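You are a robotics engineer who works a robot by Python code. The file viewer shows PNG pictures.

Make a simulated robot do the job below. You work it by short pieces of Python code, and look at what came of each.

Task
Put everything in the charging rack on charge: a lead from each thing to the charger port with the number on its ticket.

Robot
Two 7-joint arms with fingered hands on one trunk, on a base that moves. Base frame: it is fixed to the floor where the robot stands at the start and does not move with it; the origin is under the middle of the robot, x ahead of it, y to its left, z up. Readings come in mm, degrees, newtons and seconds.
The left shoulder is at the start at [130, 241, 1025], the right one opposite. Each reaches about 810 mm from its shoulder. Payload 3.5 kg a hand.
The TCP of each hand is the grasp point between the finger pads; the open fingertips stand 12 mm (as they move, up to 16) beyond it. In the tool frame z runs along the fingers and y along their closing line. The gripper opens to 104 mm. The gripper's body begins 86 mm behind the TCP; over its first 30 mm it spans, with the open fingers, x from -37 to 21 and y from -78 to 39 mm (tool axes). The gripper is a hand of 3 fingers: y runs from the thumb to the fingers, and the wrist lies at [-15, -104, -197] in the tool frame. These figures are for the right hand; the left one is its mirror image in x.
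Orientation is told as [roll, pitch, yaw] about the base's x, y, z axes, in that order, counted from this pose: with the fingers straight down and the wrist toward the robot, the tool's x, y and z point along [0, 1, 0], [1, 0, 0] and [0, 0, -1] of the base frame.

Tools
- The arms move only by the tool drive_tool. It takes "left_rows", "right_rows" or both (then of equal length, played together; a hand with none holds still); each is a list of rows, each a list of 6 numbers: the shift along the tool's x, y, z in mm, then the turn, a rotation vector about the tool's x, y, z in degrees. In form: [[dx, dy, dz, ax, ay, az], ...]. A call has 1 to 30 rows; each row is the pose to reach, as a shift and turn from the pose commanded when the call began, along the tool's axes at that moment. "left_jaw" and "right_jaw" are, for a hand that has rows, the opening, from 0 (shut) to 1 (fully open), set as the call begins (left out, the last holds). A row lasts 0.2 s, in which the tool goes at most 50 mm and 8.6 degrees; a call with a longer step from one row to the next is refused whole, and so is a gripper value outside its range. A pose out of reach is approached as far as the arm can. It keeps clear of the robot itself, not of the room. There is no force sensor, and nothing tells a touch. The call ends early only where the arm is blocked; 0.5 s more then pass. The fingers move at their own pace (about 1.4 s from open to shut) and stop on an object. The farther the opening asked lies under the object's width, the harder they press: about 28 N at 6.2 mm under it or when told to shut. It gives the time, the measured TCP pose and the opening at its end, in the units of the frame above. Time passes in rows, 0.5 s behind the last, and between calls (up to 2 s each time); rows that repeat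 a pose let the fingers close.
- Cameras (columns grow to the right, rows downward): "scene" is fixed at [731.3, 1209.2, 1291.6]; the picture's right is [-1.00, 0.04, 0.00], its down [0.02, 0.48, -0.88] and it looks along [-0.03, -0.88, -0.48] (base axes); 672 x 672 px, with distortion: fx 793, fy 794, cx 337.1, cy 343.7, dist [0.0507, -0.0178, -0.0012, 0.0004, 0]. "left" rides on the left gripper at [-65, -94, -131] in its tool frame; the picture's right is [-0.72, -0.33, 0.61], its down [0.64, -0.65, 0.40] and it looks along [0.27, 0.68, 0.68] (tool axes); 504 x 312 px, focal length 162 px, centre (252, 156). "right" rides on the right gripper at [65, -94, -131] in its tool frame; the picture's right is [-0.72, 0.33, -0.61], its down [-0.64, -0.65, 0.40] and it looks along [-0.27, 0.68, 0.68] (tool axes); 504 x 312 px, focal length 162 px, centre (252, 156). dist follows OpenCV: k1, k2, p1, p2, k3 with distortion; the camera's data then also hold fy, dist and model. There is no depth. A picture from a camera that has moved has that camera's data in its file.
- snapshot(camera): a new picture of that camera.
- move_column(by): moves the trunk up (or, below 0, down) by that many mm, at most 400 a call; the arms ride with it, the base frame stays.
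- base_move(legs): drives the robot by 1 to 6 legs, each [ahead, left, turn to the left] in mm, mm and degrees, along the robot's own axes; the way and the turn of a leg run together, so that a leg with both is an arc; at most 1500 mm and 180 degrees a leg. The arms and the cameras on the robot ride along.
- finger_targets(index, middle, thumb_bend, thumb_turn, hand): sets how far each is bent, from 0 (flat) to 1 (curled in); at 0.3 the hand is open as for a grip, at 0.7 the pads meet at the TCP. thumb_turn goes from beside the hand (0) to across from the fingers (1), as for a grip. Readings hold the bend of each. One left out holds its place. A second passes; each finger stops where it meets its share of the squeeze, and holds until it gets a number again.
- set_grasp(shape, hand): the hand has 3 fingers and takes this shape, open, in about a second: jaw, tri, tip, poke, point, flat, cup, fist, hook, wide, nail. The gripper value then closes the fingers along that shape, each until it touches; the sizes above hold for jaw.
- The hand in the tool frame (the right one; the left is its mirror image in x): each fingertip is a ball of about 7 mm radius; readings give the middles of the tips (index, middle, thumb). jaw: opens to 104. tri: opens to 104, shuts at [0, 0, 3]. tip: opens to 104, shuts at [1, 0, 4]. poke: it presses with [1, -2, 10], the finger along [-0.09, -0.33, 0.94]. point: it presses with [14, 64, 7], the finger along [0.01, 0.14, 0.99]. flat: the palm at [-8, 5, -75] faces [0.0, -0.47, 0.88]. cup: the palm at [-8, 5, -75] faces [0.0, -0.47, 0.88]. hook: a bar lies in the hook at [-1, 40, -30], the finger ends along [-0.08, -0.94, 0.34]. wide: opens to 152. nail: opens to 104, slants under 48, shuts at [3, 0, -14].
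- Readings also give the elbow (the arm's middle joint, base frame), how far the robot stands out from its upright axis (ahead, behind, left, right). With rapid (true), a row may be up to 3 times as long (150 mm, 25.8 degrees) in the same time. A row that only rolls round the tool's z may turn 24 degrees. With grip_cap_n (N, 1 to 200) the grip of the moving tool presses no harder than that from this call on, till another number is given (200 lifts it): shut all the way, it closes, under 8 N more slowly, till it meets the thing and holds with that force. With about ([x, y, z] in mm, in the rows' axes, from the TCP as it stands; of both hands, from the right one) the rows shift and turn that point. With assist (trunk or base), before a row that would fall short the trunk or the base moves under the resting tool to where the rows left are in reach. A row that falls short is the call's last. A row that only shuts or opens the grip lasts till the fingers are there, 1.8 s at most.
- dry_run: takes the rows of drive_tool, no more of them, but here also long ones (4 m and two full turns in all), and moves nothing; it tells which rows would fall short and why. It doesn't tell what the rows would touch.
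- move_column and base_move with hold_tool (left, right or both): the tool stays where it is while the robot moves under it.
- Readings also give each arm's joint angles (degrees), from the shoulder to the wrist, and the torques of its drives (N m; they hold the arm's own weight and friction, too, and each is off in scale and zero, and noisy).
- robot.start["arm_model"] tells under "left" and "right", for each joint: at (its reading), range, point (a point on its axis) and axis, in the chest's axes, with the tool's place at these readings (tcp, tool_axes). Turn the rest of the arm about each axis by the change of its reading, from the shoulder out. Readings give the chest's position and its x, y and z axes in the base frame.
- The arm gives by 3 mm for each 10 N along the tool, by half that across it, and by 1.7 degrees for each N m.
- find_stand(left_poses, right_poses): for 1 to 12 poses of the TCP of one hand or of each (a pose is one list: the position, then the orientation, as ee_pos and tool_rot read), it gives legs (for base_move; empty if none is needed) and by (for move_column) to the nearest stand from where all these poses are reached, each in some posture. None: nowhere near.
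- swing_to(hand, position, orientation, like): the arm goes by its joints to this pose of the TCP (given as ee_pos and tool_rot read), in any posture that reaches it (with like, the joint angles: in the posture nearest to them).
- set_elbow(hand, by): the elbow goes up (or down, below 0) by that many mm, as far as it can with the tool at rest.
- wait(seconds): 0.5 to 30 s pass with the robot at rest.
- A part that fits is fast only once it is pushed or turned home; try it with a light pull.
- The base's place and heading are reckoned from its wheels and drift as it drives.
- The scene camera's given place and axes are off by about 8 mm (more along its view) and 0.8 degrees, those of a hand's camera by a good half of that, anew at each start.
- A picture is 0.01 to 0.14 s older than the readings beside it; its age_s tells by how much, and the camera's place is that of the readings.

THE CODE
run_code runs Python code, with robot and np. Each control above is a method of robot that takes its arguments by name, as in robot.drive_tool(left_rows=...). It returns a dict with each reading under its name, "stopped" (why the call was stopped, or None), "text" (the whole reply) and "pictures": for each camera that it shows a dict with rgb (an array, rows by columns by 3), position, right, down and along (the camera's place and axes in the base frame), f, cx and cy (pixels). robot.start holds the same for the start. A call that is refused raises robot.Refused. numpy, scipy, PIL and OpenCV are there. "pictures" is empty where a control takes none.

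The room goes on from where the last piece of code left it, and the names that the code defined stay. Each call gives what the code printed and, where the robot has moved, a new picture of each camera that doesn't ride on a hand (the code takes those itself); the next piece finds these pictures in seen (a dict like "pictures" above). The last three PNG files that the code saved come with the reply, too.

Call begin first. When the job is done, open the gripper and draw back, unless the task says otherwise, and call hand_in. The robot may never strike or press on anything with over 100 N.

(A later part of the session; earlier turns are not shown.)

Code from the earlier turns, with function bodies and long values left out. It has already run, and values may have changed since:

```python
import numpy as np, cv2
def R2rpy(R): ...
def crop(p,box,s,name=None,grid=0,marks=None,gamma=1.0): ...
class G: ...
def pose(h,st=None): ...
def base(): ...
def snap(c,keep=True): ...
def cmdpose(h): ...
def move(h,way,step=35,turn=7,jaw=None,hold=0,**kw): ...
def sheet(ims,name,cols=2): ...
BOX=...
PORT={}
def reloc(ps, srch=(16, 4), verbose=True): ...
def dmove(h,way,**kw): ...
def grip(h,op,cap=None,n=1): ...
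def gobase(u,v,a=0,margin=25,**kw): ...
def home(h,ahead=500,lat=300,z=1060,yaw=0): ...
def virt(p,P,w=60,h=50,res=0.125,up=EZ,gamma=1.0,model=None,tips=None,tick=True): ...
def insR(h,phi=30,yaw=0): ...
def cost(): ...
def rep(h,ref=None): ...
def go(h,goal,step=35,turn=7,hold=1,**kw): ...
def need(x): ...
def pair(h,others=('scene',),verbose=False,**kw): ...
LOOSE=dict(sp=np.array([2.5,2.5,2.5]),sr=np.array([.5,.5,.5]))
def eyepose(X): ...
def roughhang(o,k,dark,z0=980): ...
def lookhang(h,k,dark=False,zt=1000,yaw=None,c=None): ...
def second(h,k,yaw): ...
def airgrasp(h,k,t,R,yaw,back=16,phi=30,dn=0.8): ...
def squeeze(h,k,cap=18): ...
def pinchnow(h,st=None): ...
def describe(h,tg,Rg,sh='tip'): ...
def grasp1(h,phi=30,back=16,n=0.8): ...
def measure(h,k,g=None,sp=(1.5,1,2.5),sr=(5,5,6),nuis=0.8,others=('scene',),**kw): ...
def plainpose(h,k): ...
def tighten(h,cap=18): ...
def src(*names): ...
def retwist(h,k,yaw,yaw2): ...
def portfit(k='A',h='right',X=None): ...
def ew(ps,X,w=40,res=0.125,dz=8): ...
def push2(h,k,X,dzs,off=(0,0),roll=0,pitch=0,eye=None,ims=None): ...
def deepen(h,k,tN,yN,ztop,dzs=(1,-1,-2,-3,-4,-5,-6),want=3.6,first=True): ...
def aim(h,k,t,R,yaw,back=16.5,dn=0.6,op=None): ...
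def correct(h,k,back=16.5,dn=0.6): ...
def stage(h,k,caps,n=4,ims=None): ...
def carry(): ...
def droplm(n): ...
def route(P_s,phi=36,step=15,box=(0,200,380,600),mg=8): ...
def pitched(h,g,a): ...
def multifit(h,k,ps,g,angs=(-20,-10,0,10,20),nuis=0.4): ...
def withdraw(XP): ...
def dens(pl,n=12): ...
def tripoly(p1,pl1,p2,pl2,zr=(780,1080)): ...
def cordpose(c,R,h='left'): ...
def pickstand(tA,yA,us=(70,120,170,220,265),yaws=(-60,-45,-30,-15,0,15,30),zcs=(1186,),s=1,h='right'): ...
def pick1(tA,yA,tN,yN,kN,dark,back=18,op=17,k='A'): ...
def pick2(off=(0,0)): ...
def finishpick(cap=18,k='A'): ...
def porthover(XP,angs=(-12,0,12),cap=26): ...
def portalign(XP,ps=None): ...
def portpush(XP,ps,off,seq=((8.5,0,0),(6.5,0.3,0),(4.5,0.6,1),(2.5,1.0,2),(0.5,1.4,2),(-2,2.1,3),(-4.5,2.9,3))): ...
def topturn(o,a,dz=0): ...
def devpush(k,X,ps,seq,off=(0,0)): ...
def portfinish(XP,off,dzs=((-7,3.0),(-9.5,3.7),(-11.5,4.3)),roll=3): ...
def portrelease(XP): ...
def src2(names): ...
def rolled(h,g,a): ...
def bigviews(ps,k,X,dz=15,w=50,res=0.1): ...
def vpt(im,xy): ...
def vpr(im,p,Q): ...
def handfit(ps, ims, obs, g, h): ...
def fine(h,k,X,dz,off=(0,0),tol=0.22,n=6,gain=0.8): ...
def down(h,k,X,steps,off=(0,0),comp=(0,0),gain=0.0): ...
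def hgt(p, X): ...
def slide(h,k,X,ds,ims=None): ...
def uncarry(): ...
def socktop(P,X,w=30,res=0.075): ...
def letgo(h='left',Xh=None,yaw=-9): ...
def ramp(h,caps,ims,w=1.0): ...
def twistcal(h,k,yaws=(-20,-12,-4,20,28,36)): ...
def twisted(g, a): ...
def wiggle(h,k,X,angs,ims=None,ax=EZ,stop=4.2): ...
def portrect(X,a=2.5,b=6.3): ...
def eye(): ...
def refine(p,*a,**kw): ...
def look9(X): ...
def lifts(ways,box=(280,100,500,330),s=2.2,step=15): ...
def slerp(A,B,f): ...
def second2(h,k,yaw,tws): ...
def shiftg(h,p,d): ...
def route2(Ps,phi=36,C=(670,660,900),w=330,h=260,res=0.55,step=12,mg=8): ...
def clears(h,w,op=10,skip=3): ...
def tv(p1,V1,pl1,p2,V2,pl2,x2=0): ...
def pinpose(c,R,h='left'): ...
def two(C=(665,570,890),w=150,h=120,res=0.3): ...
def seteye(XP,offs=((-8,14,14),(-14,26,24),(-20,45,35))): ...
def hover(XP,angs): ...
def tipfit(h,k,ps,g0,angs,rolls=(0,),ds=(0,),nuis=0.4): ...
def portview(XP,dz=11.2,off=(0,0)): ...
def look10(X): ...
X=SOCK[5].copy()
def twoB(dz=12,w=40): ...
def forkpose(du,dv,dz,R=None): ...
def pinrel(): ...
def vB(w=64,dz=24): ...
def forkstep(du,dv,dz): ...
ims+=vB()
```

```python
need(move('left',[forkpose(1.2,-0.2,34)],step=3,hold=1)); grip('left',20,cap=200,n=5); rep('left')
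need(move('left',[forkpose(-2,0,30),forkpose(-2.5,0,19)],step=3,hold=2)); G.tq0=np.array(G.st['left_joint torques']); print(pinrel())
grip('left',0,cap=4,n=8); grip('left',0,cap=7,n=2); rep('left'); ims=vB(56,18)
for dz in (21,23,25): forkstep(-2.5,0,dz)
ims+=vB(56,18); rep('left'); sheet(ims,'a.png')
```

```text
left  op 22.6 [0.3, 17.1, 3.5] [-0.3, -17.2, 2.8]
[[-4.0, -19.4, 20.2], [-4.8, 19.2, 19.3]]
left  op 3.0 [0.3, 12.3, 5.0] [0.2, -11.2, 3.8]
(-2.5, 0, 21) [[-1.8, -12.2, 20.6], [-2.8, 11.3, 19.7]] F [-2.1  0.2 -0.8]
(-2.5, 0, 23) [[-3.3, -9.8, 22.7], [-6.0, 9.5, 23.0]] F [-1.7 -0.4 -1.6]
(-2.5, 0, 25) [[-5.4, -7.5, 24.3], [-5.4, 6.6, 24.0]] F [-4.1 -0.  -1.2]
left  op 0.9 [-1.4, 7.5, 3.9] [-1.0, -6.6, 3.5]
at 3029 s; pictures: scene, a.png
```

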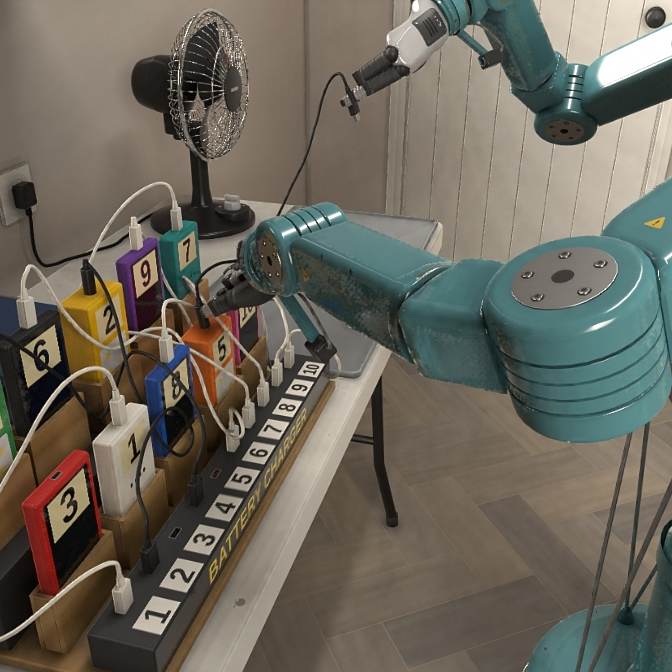

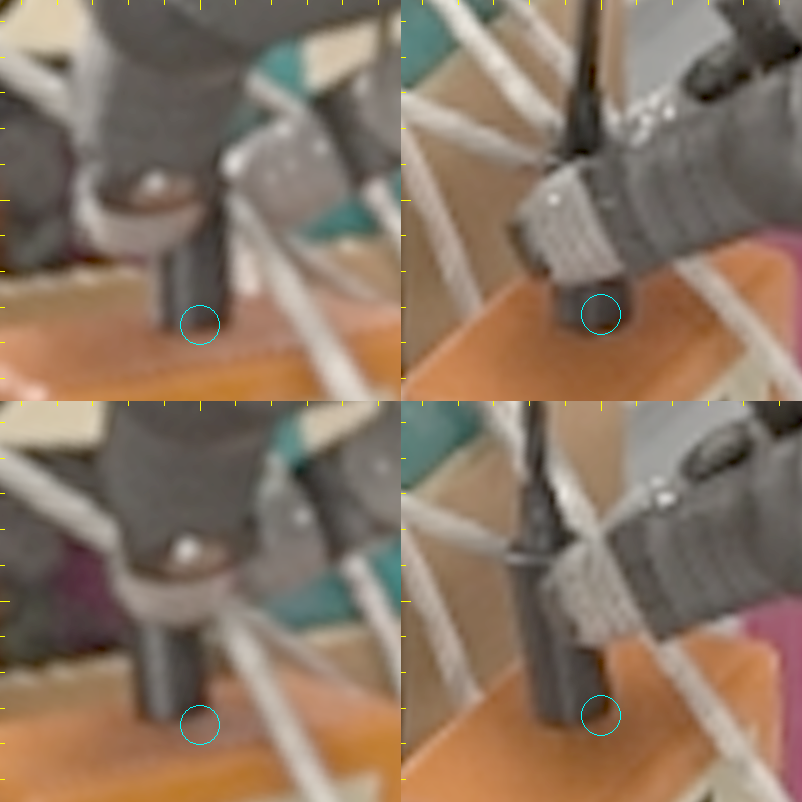

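```python
need(move('left',[forkpose(-8,0,25)],step=2,hold=1)); grip('left',22,cap=200,n=4)
need(move('left',[forkpose(-25,0,27),forkpose(-45,3,40)],step=8,hold=2))
ps=pair('left',('scene',),**LOOSE); sheet([virt(p,X+[0,0,12],60,60,0.1,gamma=0.55,tips=[(X,5.6)]) for p in ps],'a.png'); rep('left'); rep('right')
```

```text
left  op 22.9 [-0.4, 18.5, 4.1] [0.1, -18.6, 3.1]
right  op 9.1 [0.2, 11.7, 3.7] [3.2, -14.2, 2.7]
at 3034 s; pictures: scene, a.png
```

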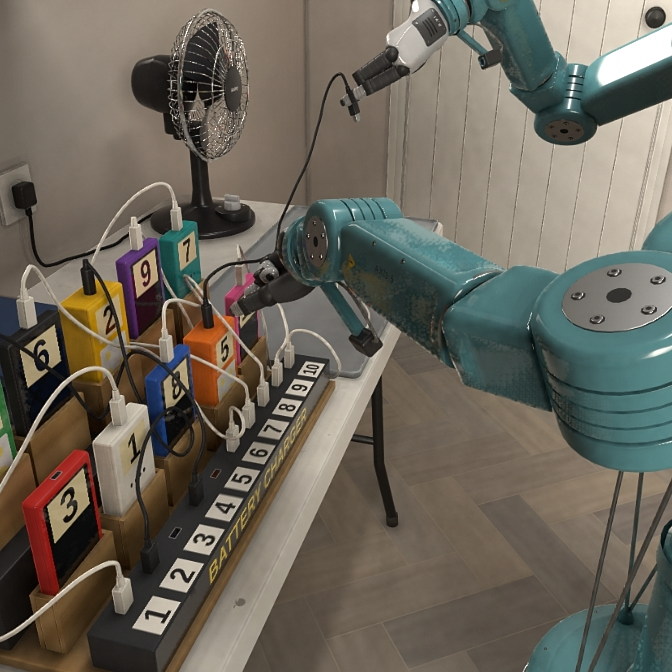

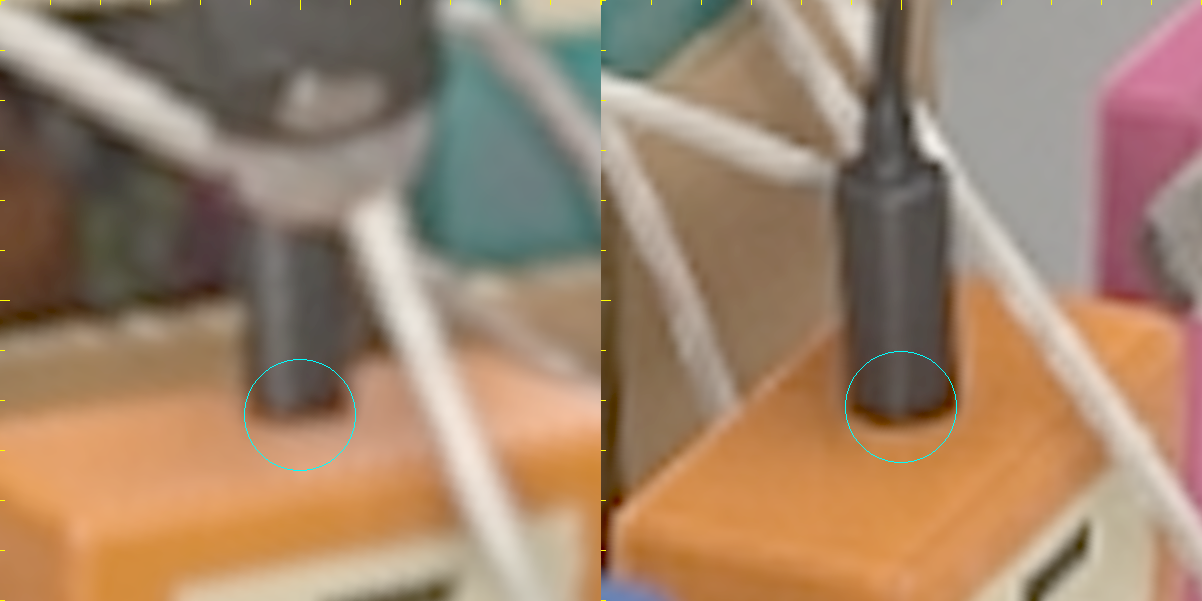

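```python
need(move('left',[forkpose(-20,0,37),forkpose(1.2,-0.3,36)],step=6,hold=2)); G.tq0=np.array(G.st['left_joint torques']); print(pinrel())
grip('left',0,cap=3,n=8); print(pinrel()); rep('left'); ims=[]
for dz in (34,32,30): forkstep(1.2,-0.3,dz)
ims+=vB(56,18)
grip('left',0,cap=6,n=2)
for dz in (28,26): forkstep(1.2,-0.3,dz)
ims+=vB(56,18); rep('left'); sheet(ims,'a.png')
```

```text
[[0.4, -18.5, 37.6], [0.0, 18.6, 36.1]]
[[-1.8, -6.5, 34.8], [-0.9, 9.9, 36.9]]
left  op 0.0 [-2.8, 5.3, 4.1] [0.3, -10.9, 2.9]
(1.2, -0.3, 34) [[0.2, -6.2, 34.9], [-0.0, 10.1, 36.3]] F [-0.8 -1.   2.8]
(1.2, -0.3, 32) [[0.4, -6.7, 34.0], [-0.1, 9.8, 35.5]] F [-1.4 -0.4  5. ]
(1.2, -0.3, 30) [[0.1, -6.7, 32.4], [1.2, 10.0, 34.9]] F [-0.6 -1.6  5.3]
(1.2, -0.3, 28) [[-0.5, -6.0, 31.8], [0.2, 9.1, 34.2]] F [-1.5 -1.5  6.9]
(1.2, -0.3, 26) [[-0.9, -5.1, 29.1], [0.1, 8.8, 33.2]] F [-1.6 -2.2  7. ]
left  op 0.0 [-2.1, 2.9, 4.3] [2.6, -10.7, 2.0]
at 3044 s; pictures: scene, a.png
```

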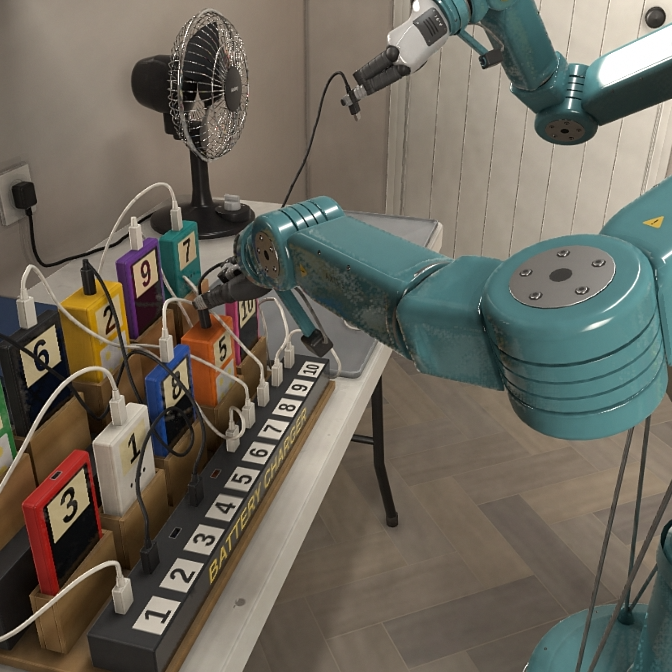

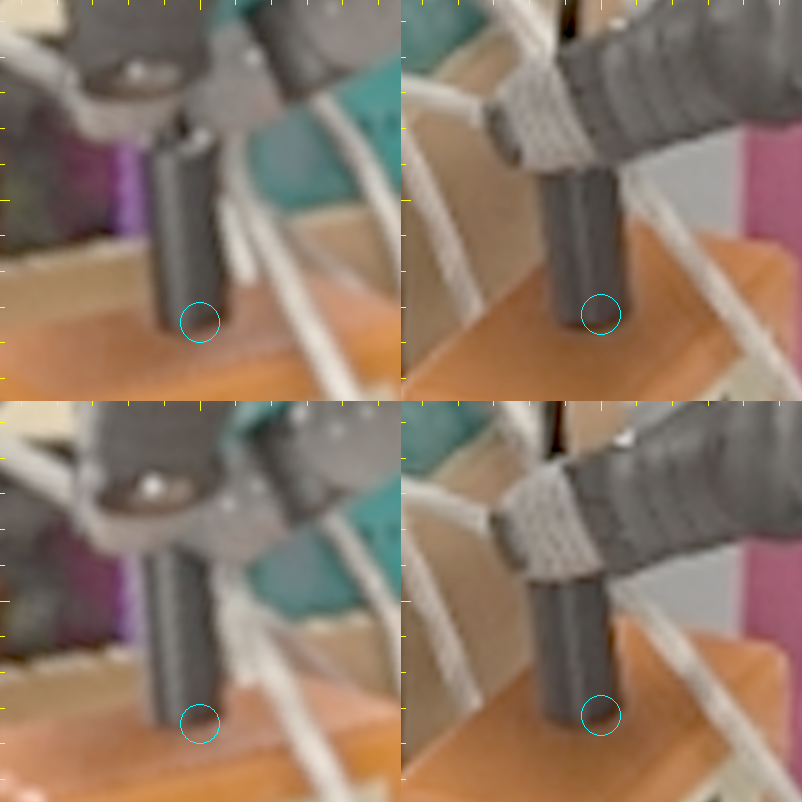

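```python
need(move('left',[forkpose(1.2,-0.3,34)],step=3,hold=1)); grip('left',16,cap=200,n=5)
need(move('left',[forkpose(3.6,-0.3,36.5)],step=2,hold=2)); G.tq0=np.array(G.st['left_joint torques']); print(pinrel()); ims=vB(56,18)
grip('left',0,cap=3,n=7); print(pinrel()); rep('left')
for dz in (34,32,30): forkstep(2.4,-0.6,dz)
ims+=vB(56,18); rep('left'); sheet(ims,'a.png')
```

```text
[[3.5, -15.6, 37.8], [2.6, 16.2, 36.0]]
[[3.8, -8.3, 35.4], [2.6, 7.4, 36.1]]
left  op 0.0 [-0.9, 7.9, 5.5] [-0.3, -7.7, 3.4]
(2.4, -0.6, 34) [[2.7, -8.9, 34.5], [1.6, 6.9, 37.3]] F [ 0.5 -0.   2.4]
(2.4, -0.6, 32) [[2.6, -9.0, 33.7], [1.5, 6.8, 36.5]] F [-1.   0.6  4.4]
(2.4, -0.6, 30) [[2.6, -9.2, 31.1], [2.7, 5.8, 34.1]] F [-2.1  1.1  4.9]
left  op 0.0 [-0.9, 7.9, 5.5] [2.3, -6.8, 3.1]
at 3053 s; pictures: scene, a.png
```

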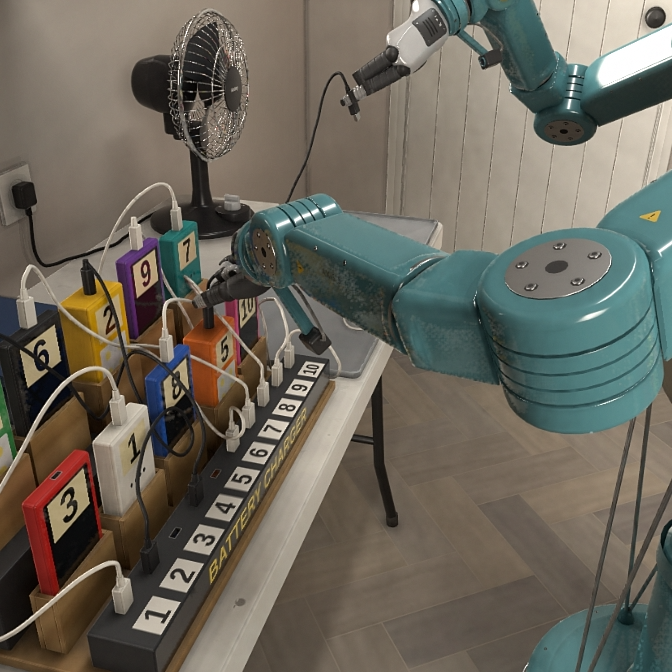

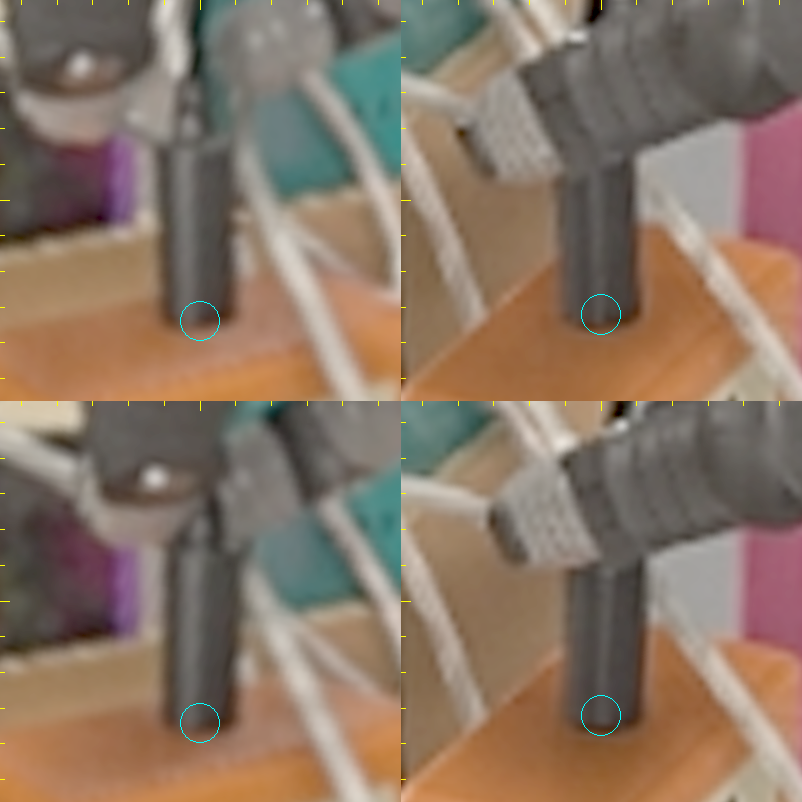

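```python
grip('left',0,cap=7,n=2); rep('left'); ims=[]
for dz in (28,26): forkstep(2.6,-0.3,dz)
ims+=vB(56,18)
for dz in (24.5,23): forkstep(2.6,-0.1,dz)
ims+=vB(56,18); rep('left'); sheet(ims,'a.png')
```

```text
left  op 0.0 [-0.9, 6.4, 4.4] [1.8, -5.6, 3.4]
(2.6, -0.3, 28) [[1.9, -7.3, 30.4], [3.2, 4.5, 32.4]] F [-1.6  0.8  6.2]
(2.6, -0.3, 26) [[2.6, -6.6, 29.7], [2.5, 4.2, 32.3]] F [-1.4  0.4  7.7]
(2.6, -0.1, 24.5) [[2.5, -7.0, 29.5], [2.4, 3.8, 32.1]] F [0.2 0.4 7.6]
(2.6, -0.1, 23) [[2.5, -6.9, 29.3], [2.3, 3.9, 31.8]] F [-0.6  0.3 10. ]
left  op 0.0 [-1.1, 6.0, 4.1] [1.4, -4.6, 2.0]
at 3056 s; pictures: scene, a.png
```

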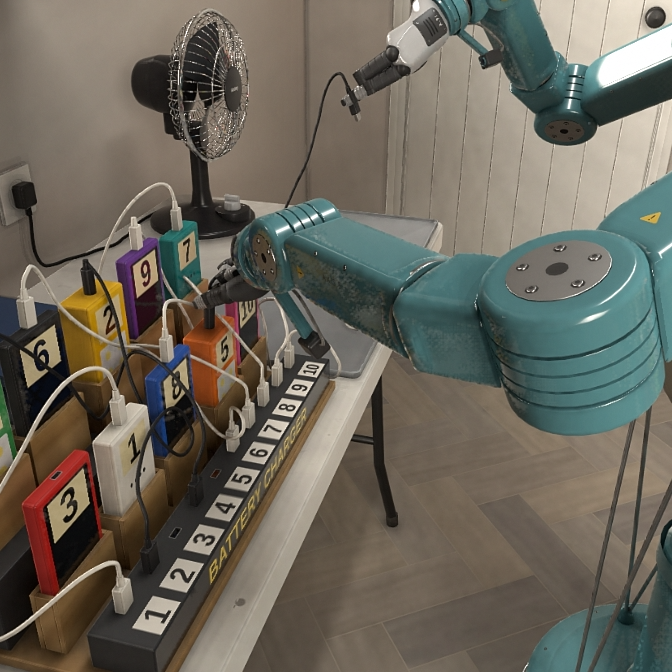

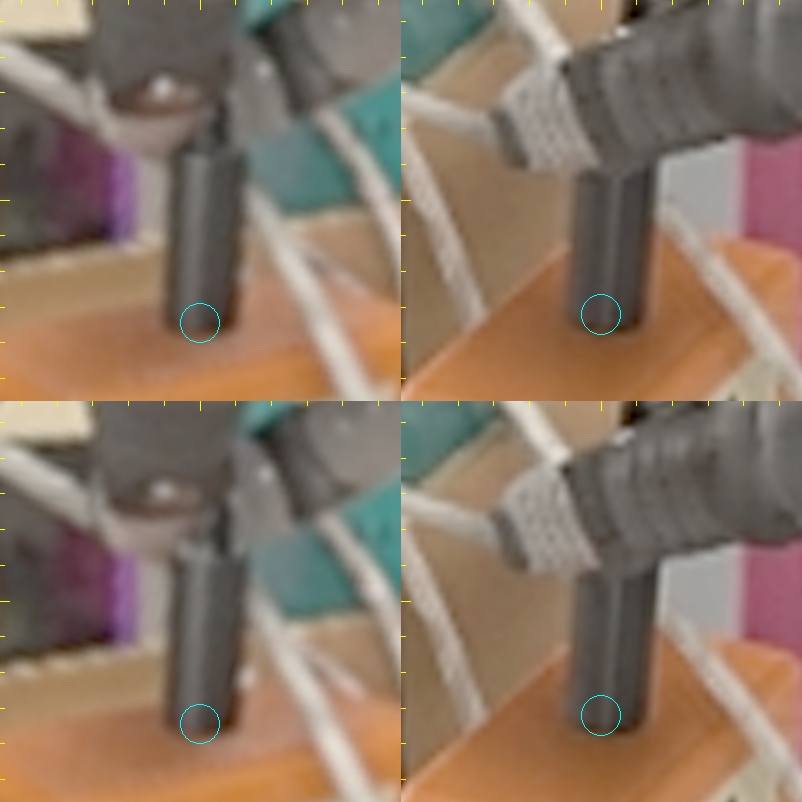

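```python
ims=[]
forkstep(3.6,0.3,23); forkstep(4.6,0.6,23); ims+=vB(56,18)
forkstep(5.4,0.8,22); ims+=vB(56,18); rep('left'); sheet(ims,'a.png')
```

```text
(3.6, 0.3, 23) [[2.7, -6.7, 29.3], [2.6, 4.2, 31.8]] F [-1.4  0.1  9.6]
(4.6, 0.6, 23) [[4.0, -6.2, 29.0], [3.9, 4.6, 31.6]] F [-1.9  0.2  9.2]
(5.4, 0.8, 22) [[4.6, -6.2, 28.7], [4.5, 4.7, 31.2]] F [-1.2 -0.2  9.9]
left  op 0.0 [-1.1, 6.0, 4.1] [1.4, -4.6, 2.0]
at 3058 s; pictures: scene, a.png
```

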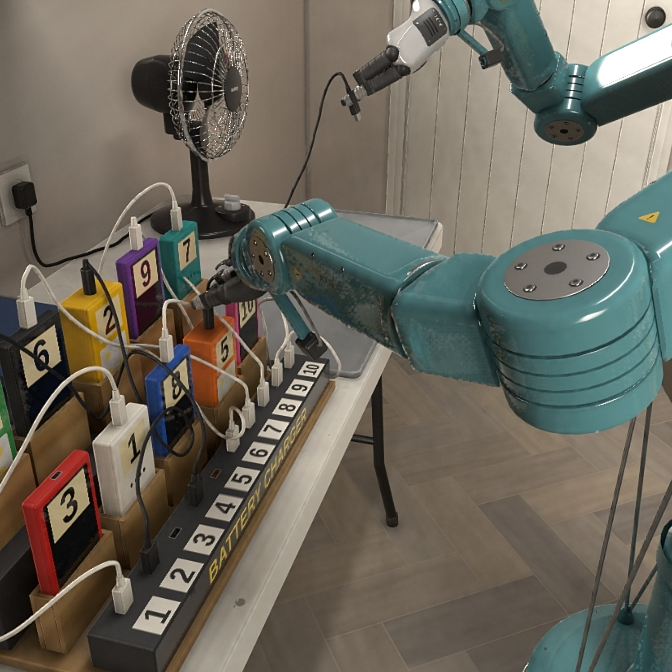

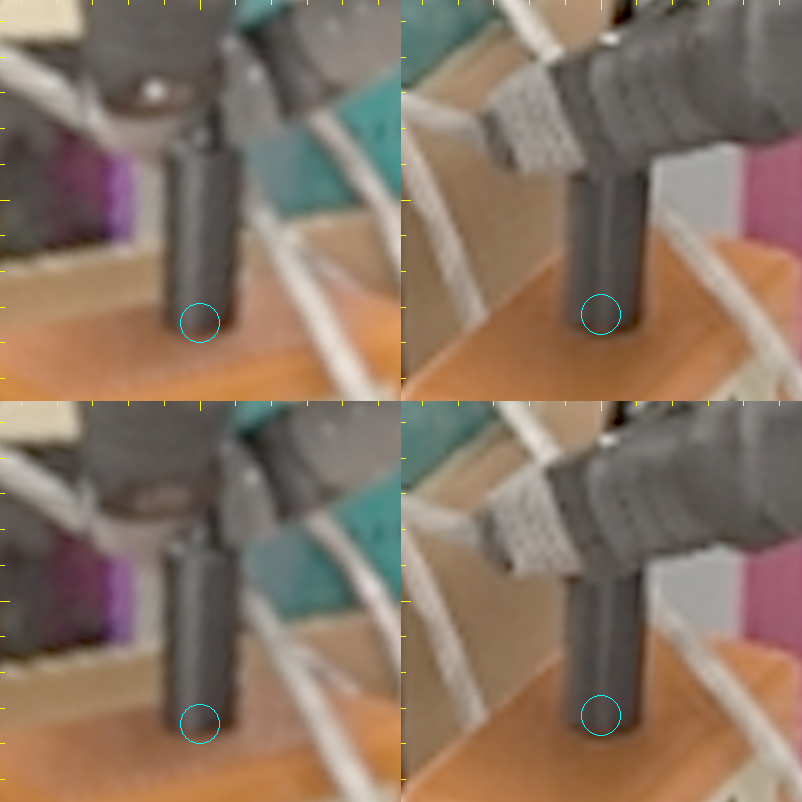

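```python
need(move('left',[forkpose(4.6,0.4,29)],step=3,hold=1)); grip('left',20,cap=200,n=5)
need(move('left',[forkpose(2,0,36),forkpose(-25,0,38),forkpose(-45,6,48)],step=7,hold=2))
ps=pair('left',('scene',),**LOOSE); sheet([virt(p,X+[0,0,12],60,60,0.1,gamma=0.55,tips=[(X,5.6)]) for p in ps],'a.png'); rep('left'); rep('right')
crop(ps[1],(150,50,400,400),3).save('b.png')
```

```text
left  op 20.3 [-0.1, 16.6, 3.8] [0.1, -18.2, 3.2]
right  op 8.0 [0.8, 10.8, 4.7] [1.0, -13.8, 2.6]
at 3063 s; pictures: scene, a.png, b.png
```

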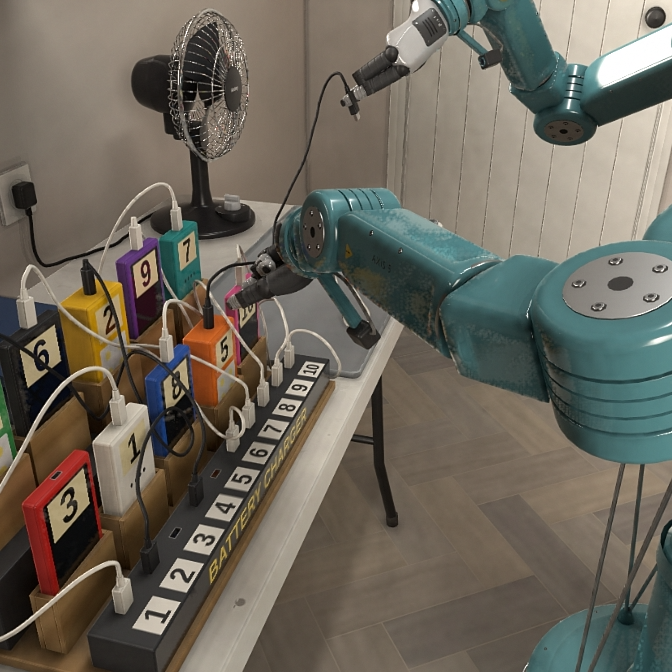

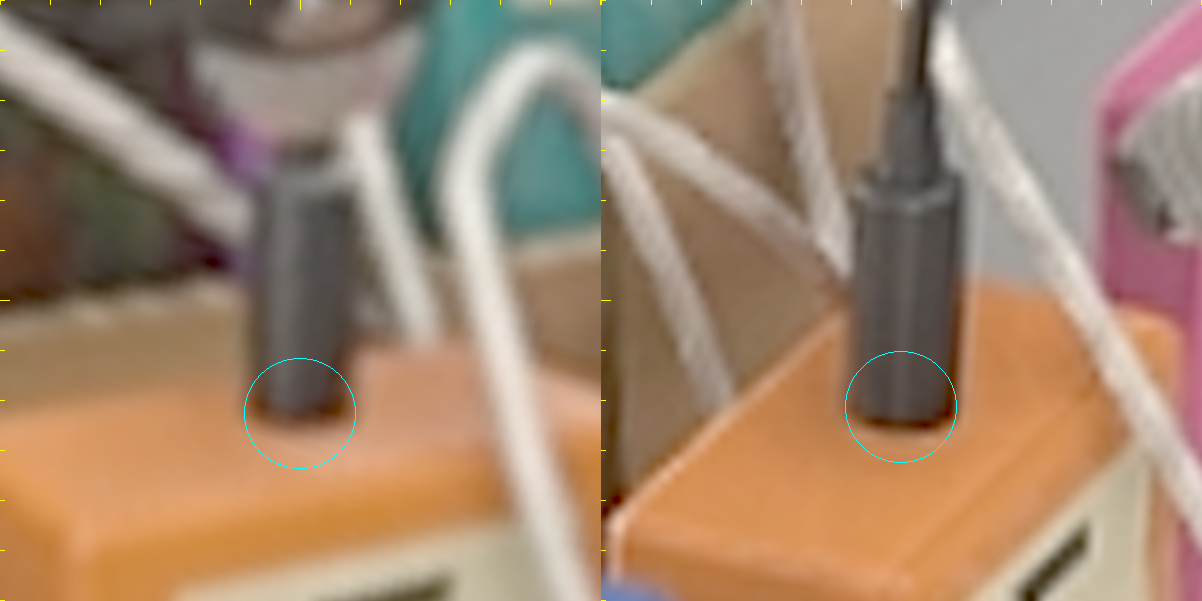

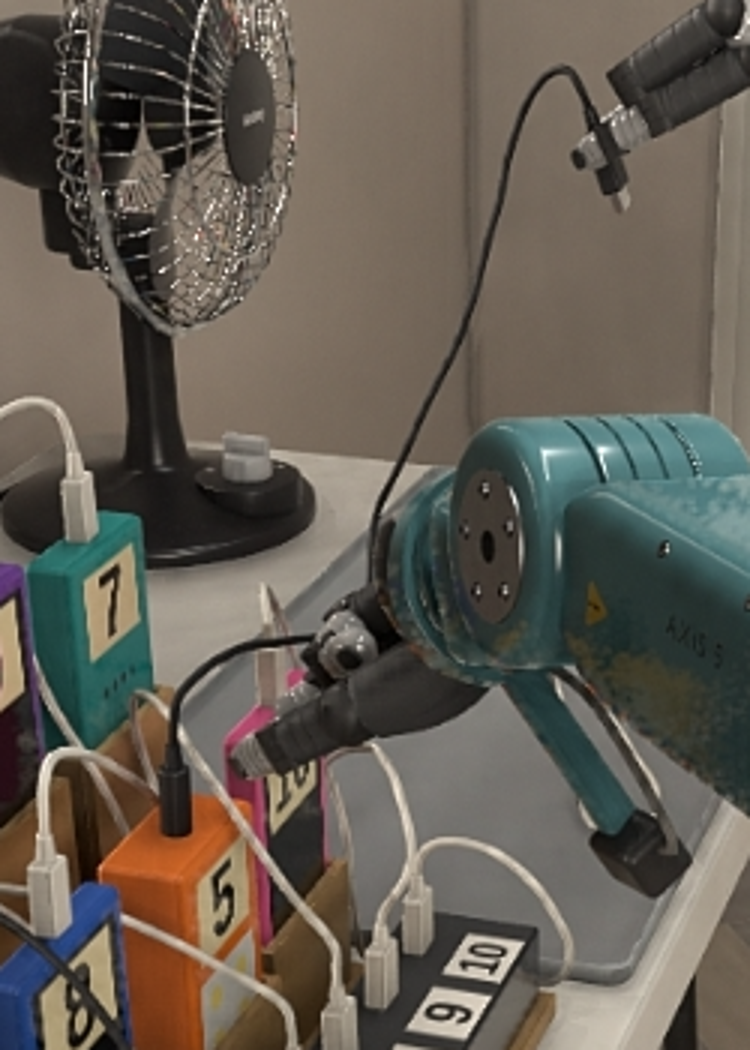

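```python
droplm(5) if False else None
BOX['plug5']=((665,655,890),(690,680,960))
p_,R_=cmdpose('left'); need(move('left',[(p_+[-35,30,5],R_),(p_+[-60,80,40],R_)],step=10,hold=2))
S=snap('scene'); crop(S,(150,50,400,400),3).save('a.png'); print(G.st['left_joint angles'])
```

```text
[62.4, 78.1, -67.5, 120.1, 88.4, -19.8, -73.3]
at 3067 s; pictures: scene, a.png
```

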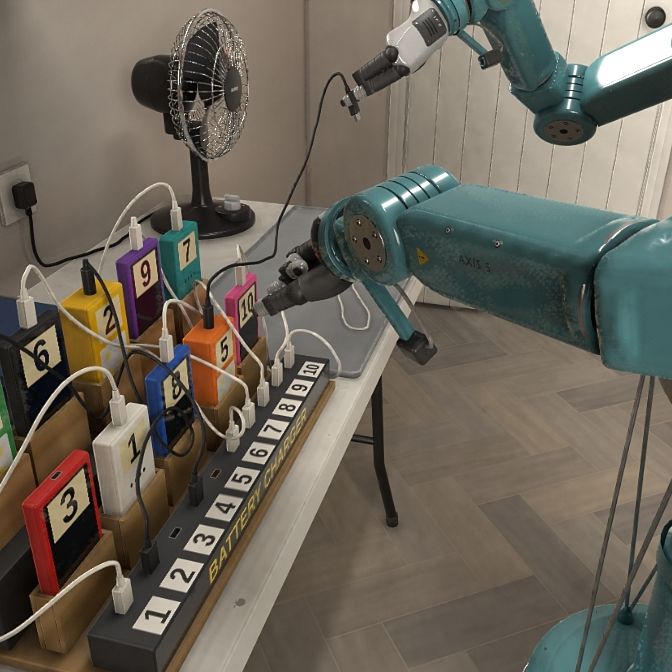

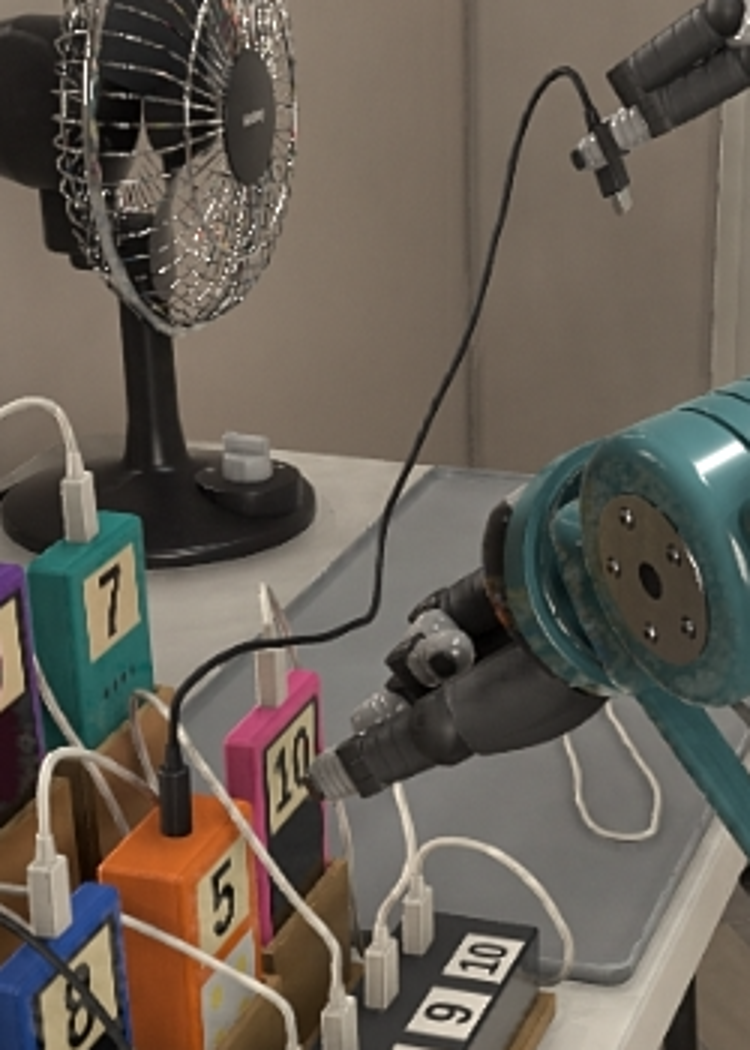

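```python
grip('left',8,cap=200,n=2)
XP=PORT[5].copy()
Lp=snap('left'); refine(Lp,**LOOSE); S=snap('scene')
V1=virt(Lp,XP+[0,20,45],240,200,0.3,gamma=0.6,tips=[(PORT[5],3),(PORT[3],3)]); V2=virt(S,XP+[0,20,45],240,200,0.3,gamma=0.6,tips=[(PORT[5],3),(PORT[3],3)])
sheet([V1,V2],'a.png'); print(Lp['position'].round(),Lp.get('nlm'))
```

```text
[ 424.  855. 1006.] 14
at 3068 s; pictures: scene, a.png
```

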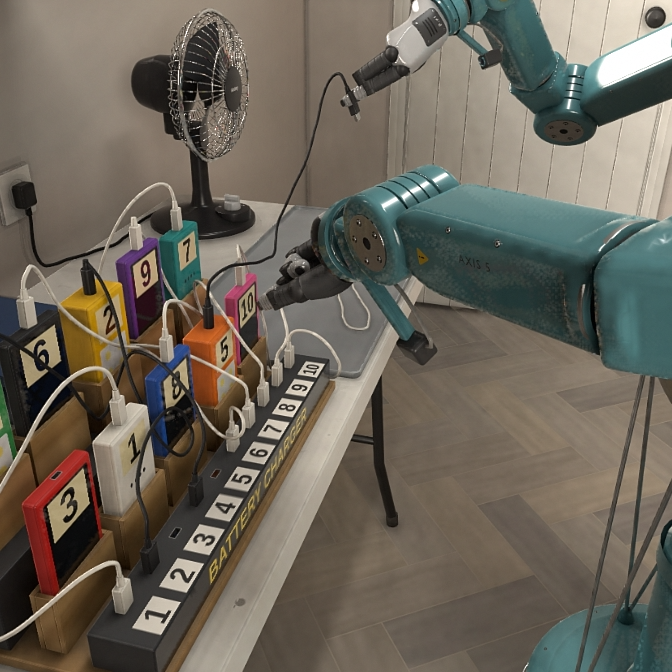

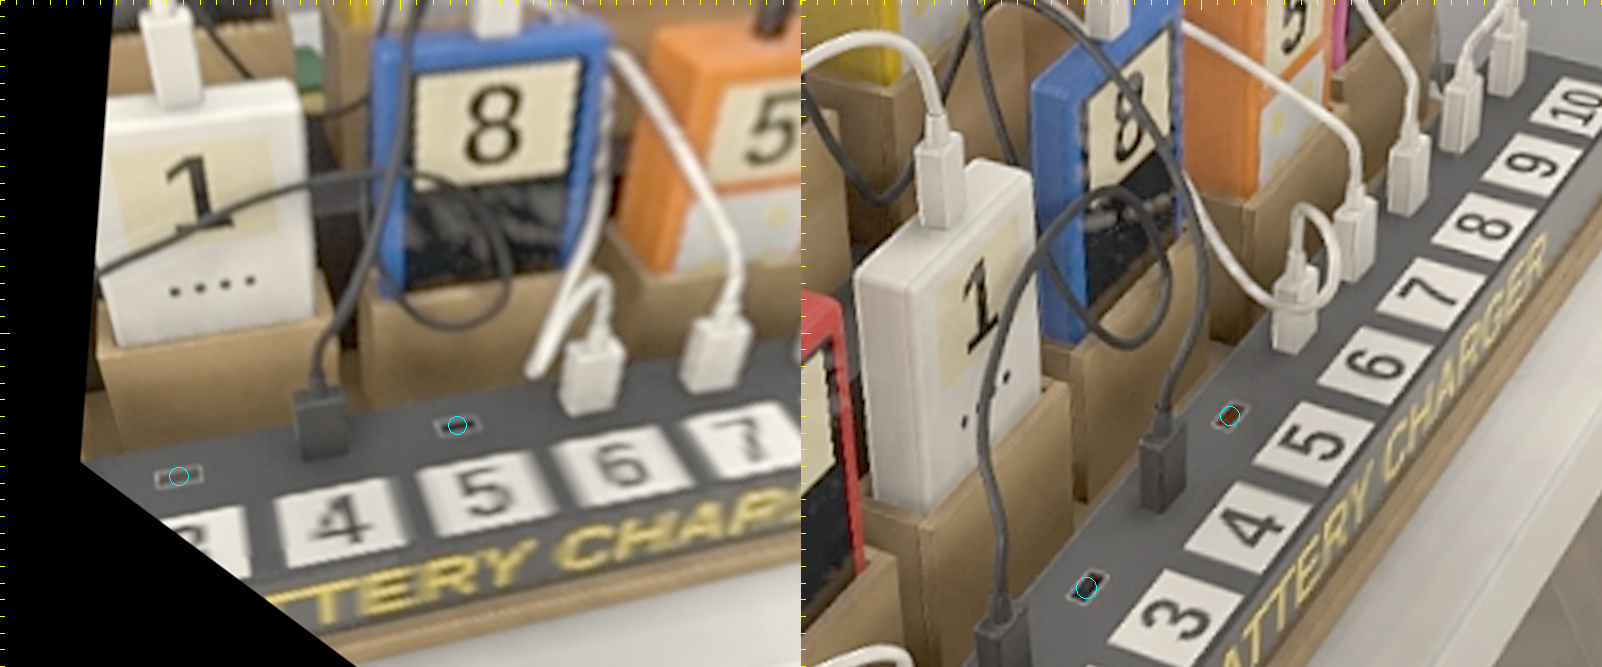

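```python
print('lead6'); r=tv(Lp,V1,[(600,285),(575,300),(550,345),(535,372),(590,250)],S,V2,[(1298,255),(1303,208),(1330,235),(1333,280),(1305,307),(1255,290),(1215,235),(1190,180)],801)
print('lead2'); r=tv(Lp,V1,[(100,275),(200,220),(300,185),(400,178),(470,200),(505,260),(495,305),(450,327),(400,305),(372,260)],S,V2,[(1000,560),(985,440),(1000,330),(1030,260),(1075,205),(1115,190),(1155,220),(1170,280),(1155,330),(1125,345),(1085,322),(1055,280),(1040,240)],801)
print('lead4'); r=tv(Lp,V1,[(320,360),(350,290),(385,200),(402,100),(412,10)],S,V2,[(1163,410),(1175,370),(1200,310),(1200,240),(1170,160),(1120,85),(1060,15)],801)
```

```text
lead6
lead2
lead4
at 3068 s; pictures: none, as the robot has not moved
```

```python
np.set_printoptions(suppress=True)
print('lead6',tv(Lp,V1,[(600,285),(575,300),(550,345),(535,372),(590,250)],S,V2,[(1298,255),(1303,208),(1330,235),(1333,280),(1305,307),(1255,290),(1215,235),(1190,180)],801))
print('lead2',tv(Lp,V1,[(100,275),(200,220),(300,185),(400,178),(470,200),(505,260),(495,305),(450,327),(400,305),(372,260)],S,V2,[(1000,560),(985,440),(1000,330),(1030,260),(1075,205),(1115,190),(1155,220),(1170,280),(1155,330),(1125,345),(1085,322),(1055,280),(1040,240)],801))
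print('lead4',r)
```

```text
lead6 [[615.75 745.94 845.     0.31]
 [613.07 754.8  843.     0.3 ]
 [595.71 769.49 843.     0.28]
 [604.19 768.88 825.     0.54]
 [663.46 725.27 822.     0.49]]
lead2 [[644.06 889.47 854.     1.28]
 [658.3  859.32 859.     0.76]
 [664.47 827.61 863.     0.09]
 [651.14 798.94 869.     0.43]
 [690.98 762.44 832.     0.13]
 [714.81 736.72 784.     0.07]
 [656.76 762.62 809.     0.27]
 [663.72 776.79 796.     0.5 ]
 [657.59 797.33 815.     0.41]
 [666.77 804.91 829.     0.21]]
lead4 [[618.38 831.36 831.     0.4 ]
 [613.35 822.34 859.     0.02]
 [624.3  809.77 879.     1.01]
 [643.19 800.35 898.     0.45]
 [667.79 791.28 913.     0.4 ]]
at 3068 s; pictures: none, as the robot has not moved
```

```python
need(go('left',home('left',z=1180,ahead=430,lat=340)))
need(gobase(55,XP[1]-55,0,hold_tool='right')); print(reloc([snap('left'),snap('right')]),base(),pose('right')[0].round(),pose('left')[0].round())
r=route2([(640,480,1140),(700,570,1140),(712,630,1120)],C=(680,640,950),w=400,h=400,res=0.7); print(type(r), len(r) if r is not None else None)
```

```text
left dx [-2.81 -1.67 -0.29 -0.02  0.01  0.24] lm 10/10 med 0.06
right dx [-2.61 -1.22  0.21  0.08 -0.01 -0.1 ] lm 7/7 med 0.09
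True [ 56.01 731.1   -0.32] [ 591.  386. 1091.] [ 486. 1072. 1181.]
right  op 8.2 [0.8, 11.1, 4.6] [1.0, -13.8, 2.6]
<class 'NoneType'> None
at 3085 s; pictures: scene, a.png
```

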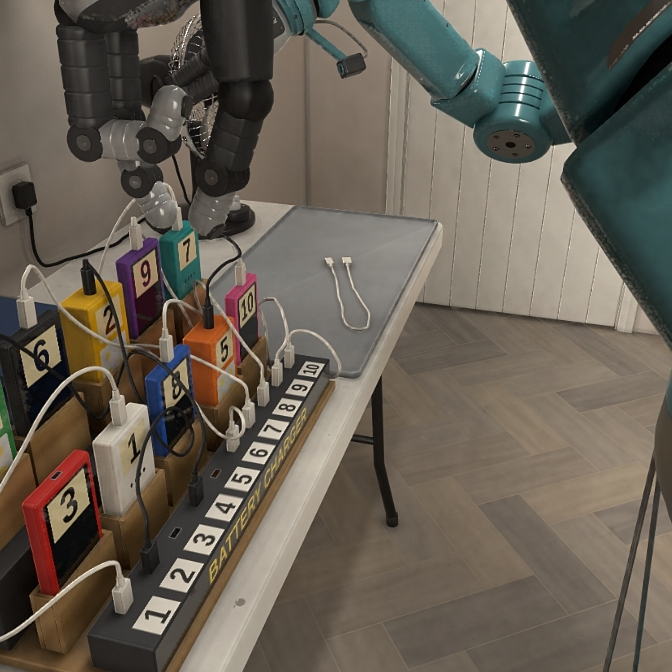

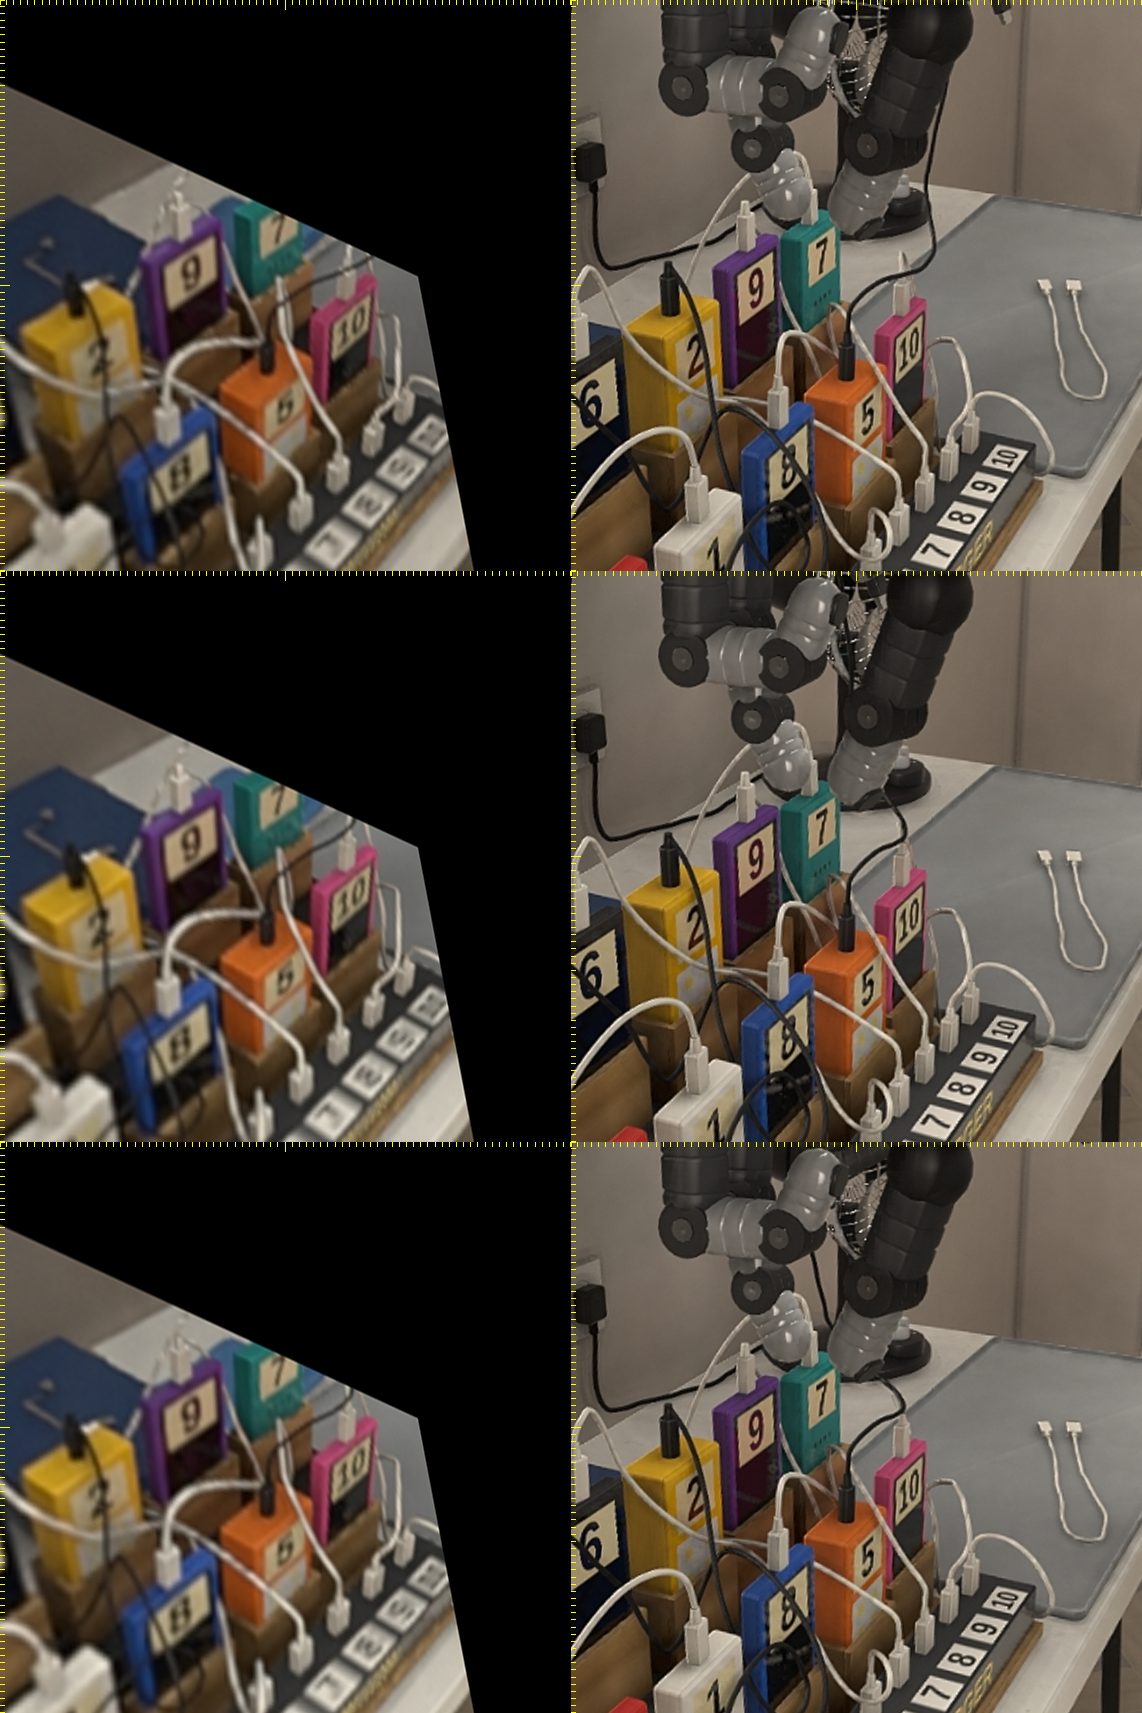

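```python
pe,Re=eyepose(XP); print(pe.round(),R2rpy(Re).round()); need(go('left',(pe+[-40,150,90],Re),margin=15))
def lookall(C=(680,680,950),w=400,h=400,res=0.6):
    Lp=snap('left'); refine(Lp,**LOOSE); S=snap('scene'); P=snap('right'); refine(P,**LOOSE)
    return [virt(p,C,w,h,res,gamma=0.7) for p in (Lp,S)]
sheet(lookall(),'a.png')
```

```text
[442. 813. 773.] [-164.   75.  -83.]
at 3090 s; pictures: scene, a.png
```

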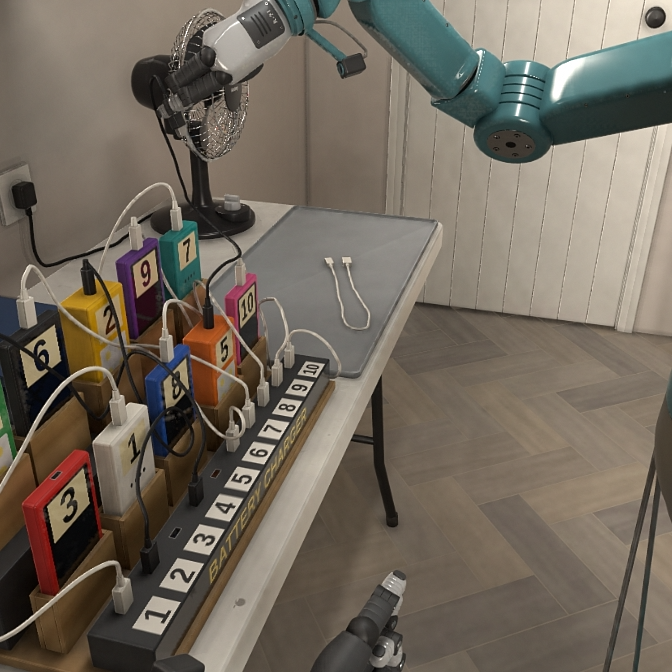

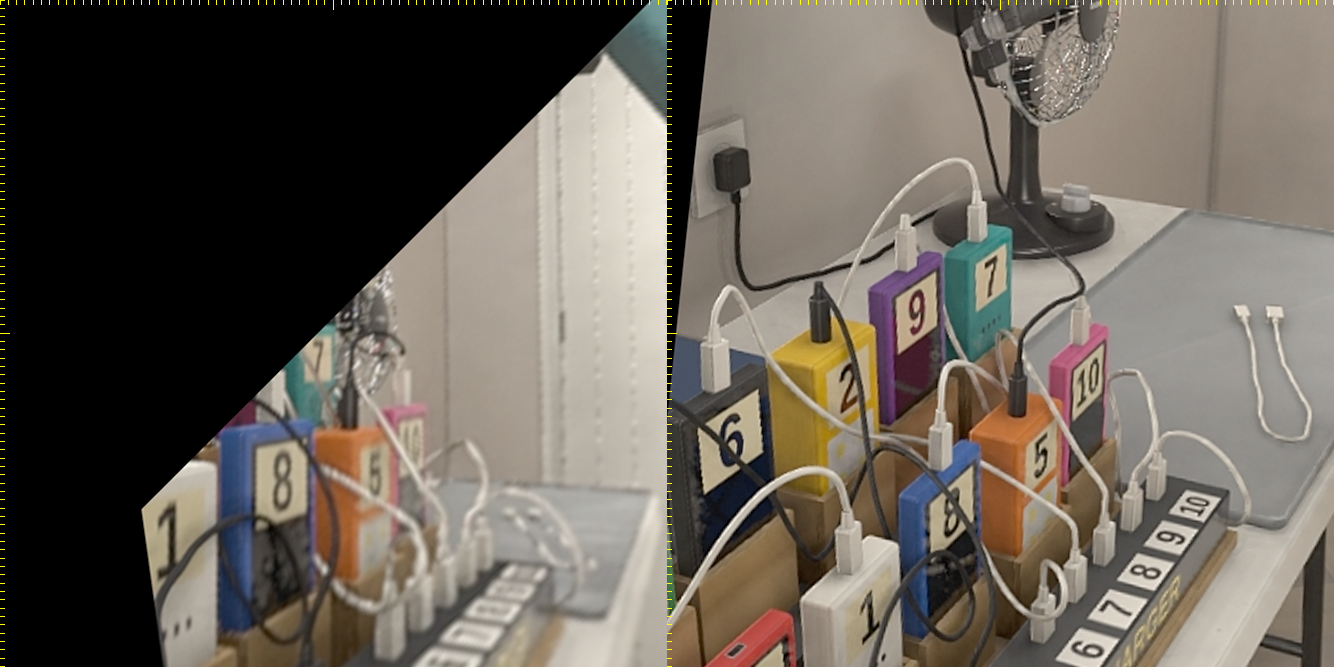

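```python
ims=[]
for P_ in [(715,690,1085),(690,760,1055),(645,790,1000)]:
    need(dmove('right',(np.array(P_,float),insR('right',38,0)),step=12,hold=2,margin=8)); ims+=[virt(snap('scene'),(680,700,950),330,330,0.55,gamma=0.7)]
sheet(ims,'a.png',3); rep('right')
```

```text
right  op 7.3 [1.4, 10.3, 3.4] [0.8, -14.0, 3.4]
at 3096 s; pictures: scene, a.png
```

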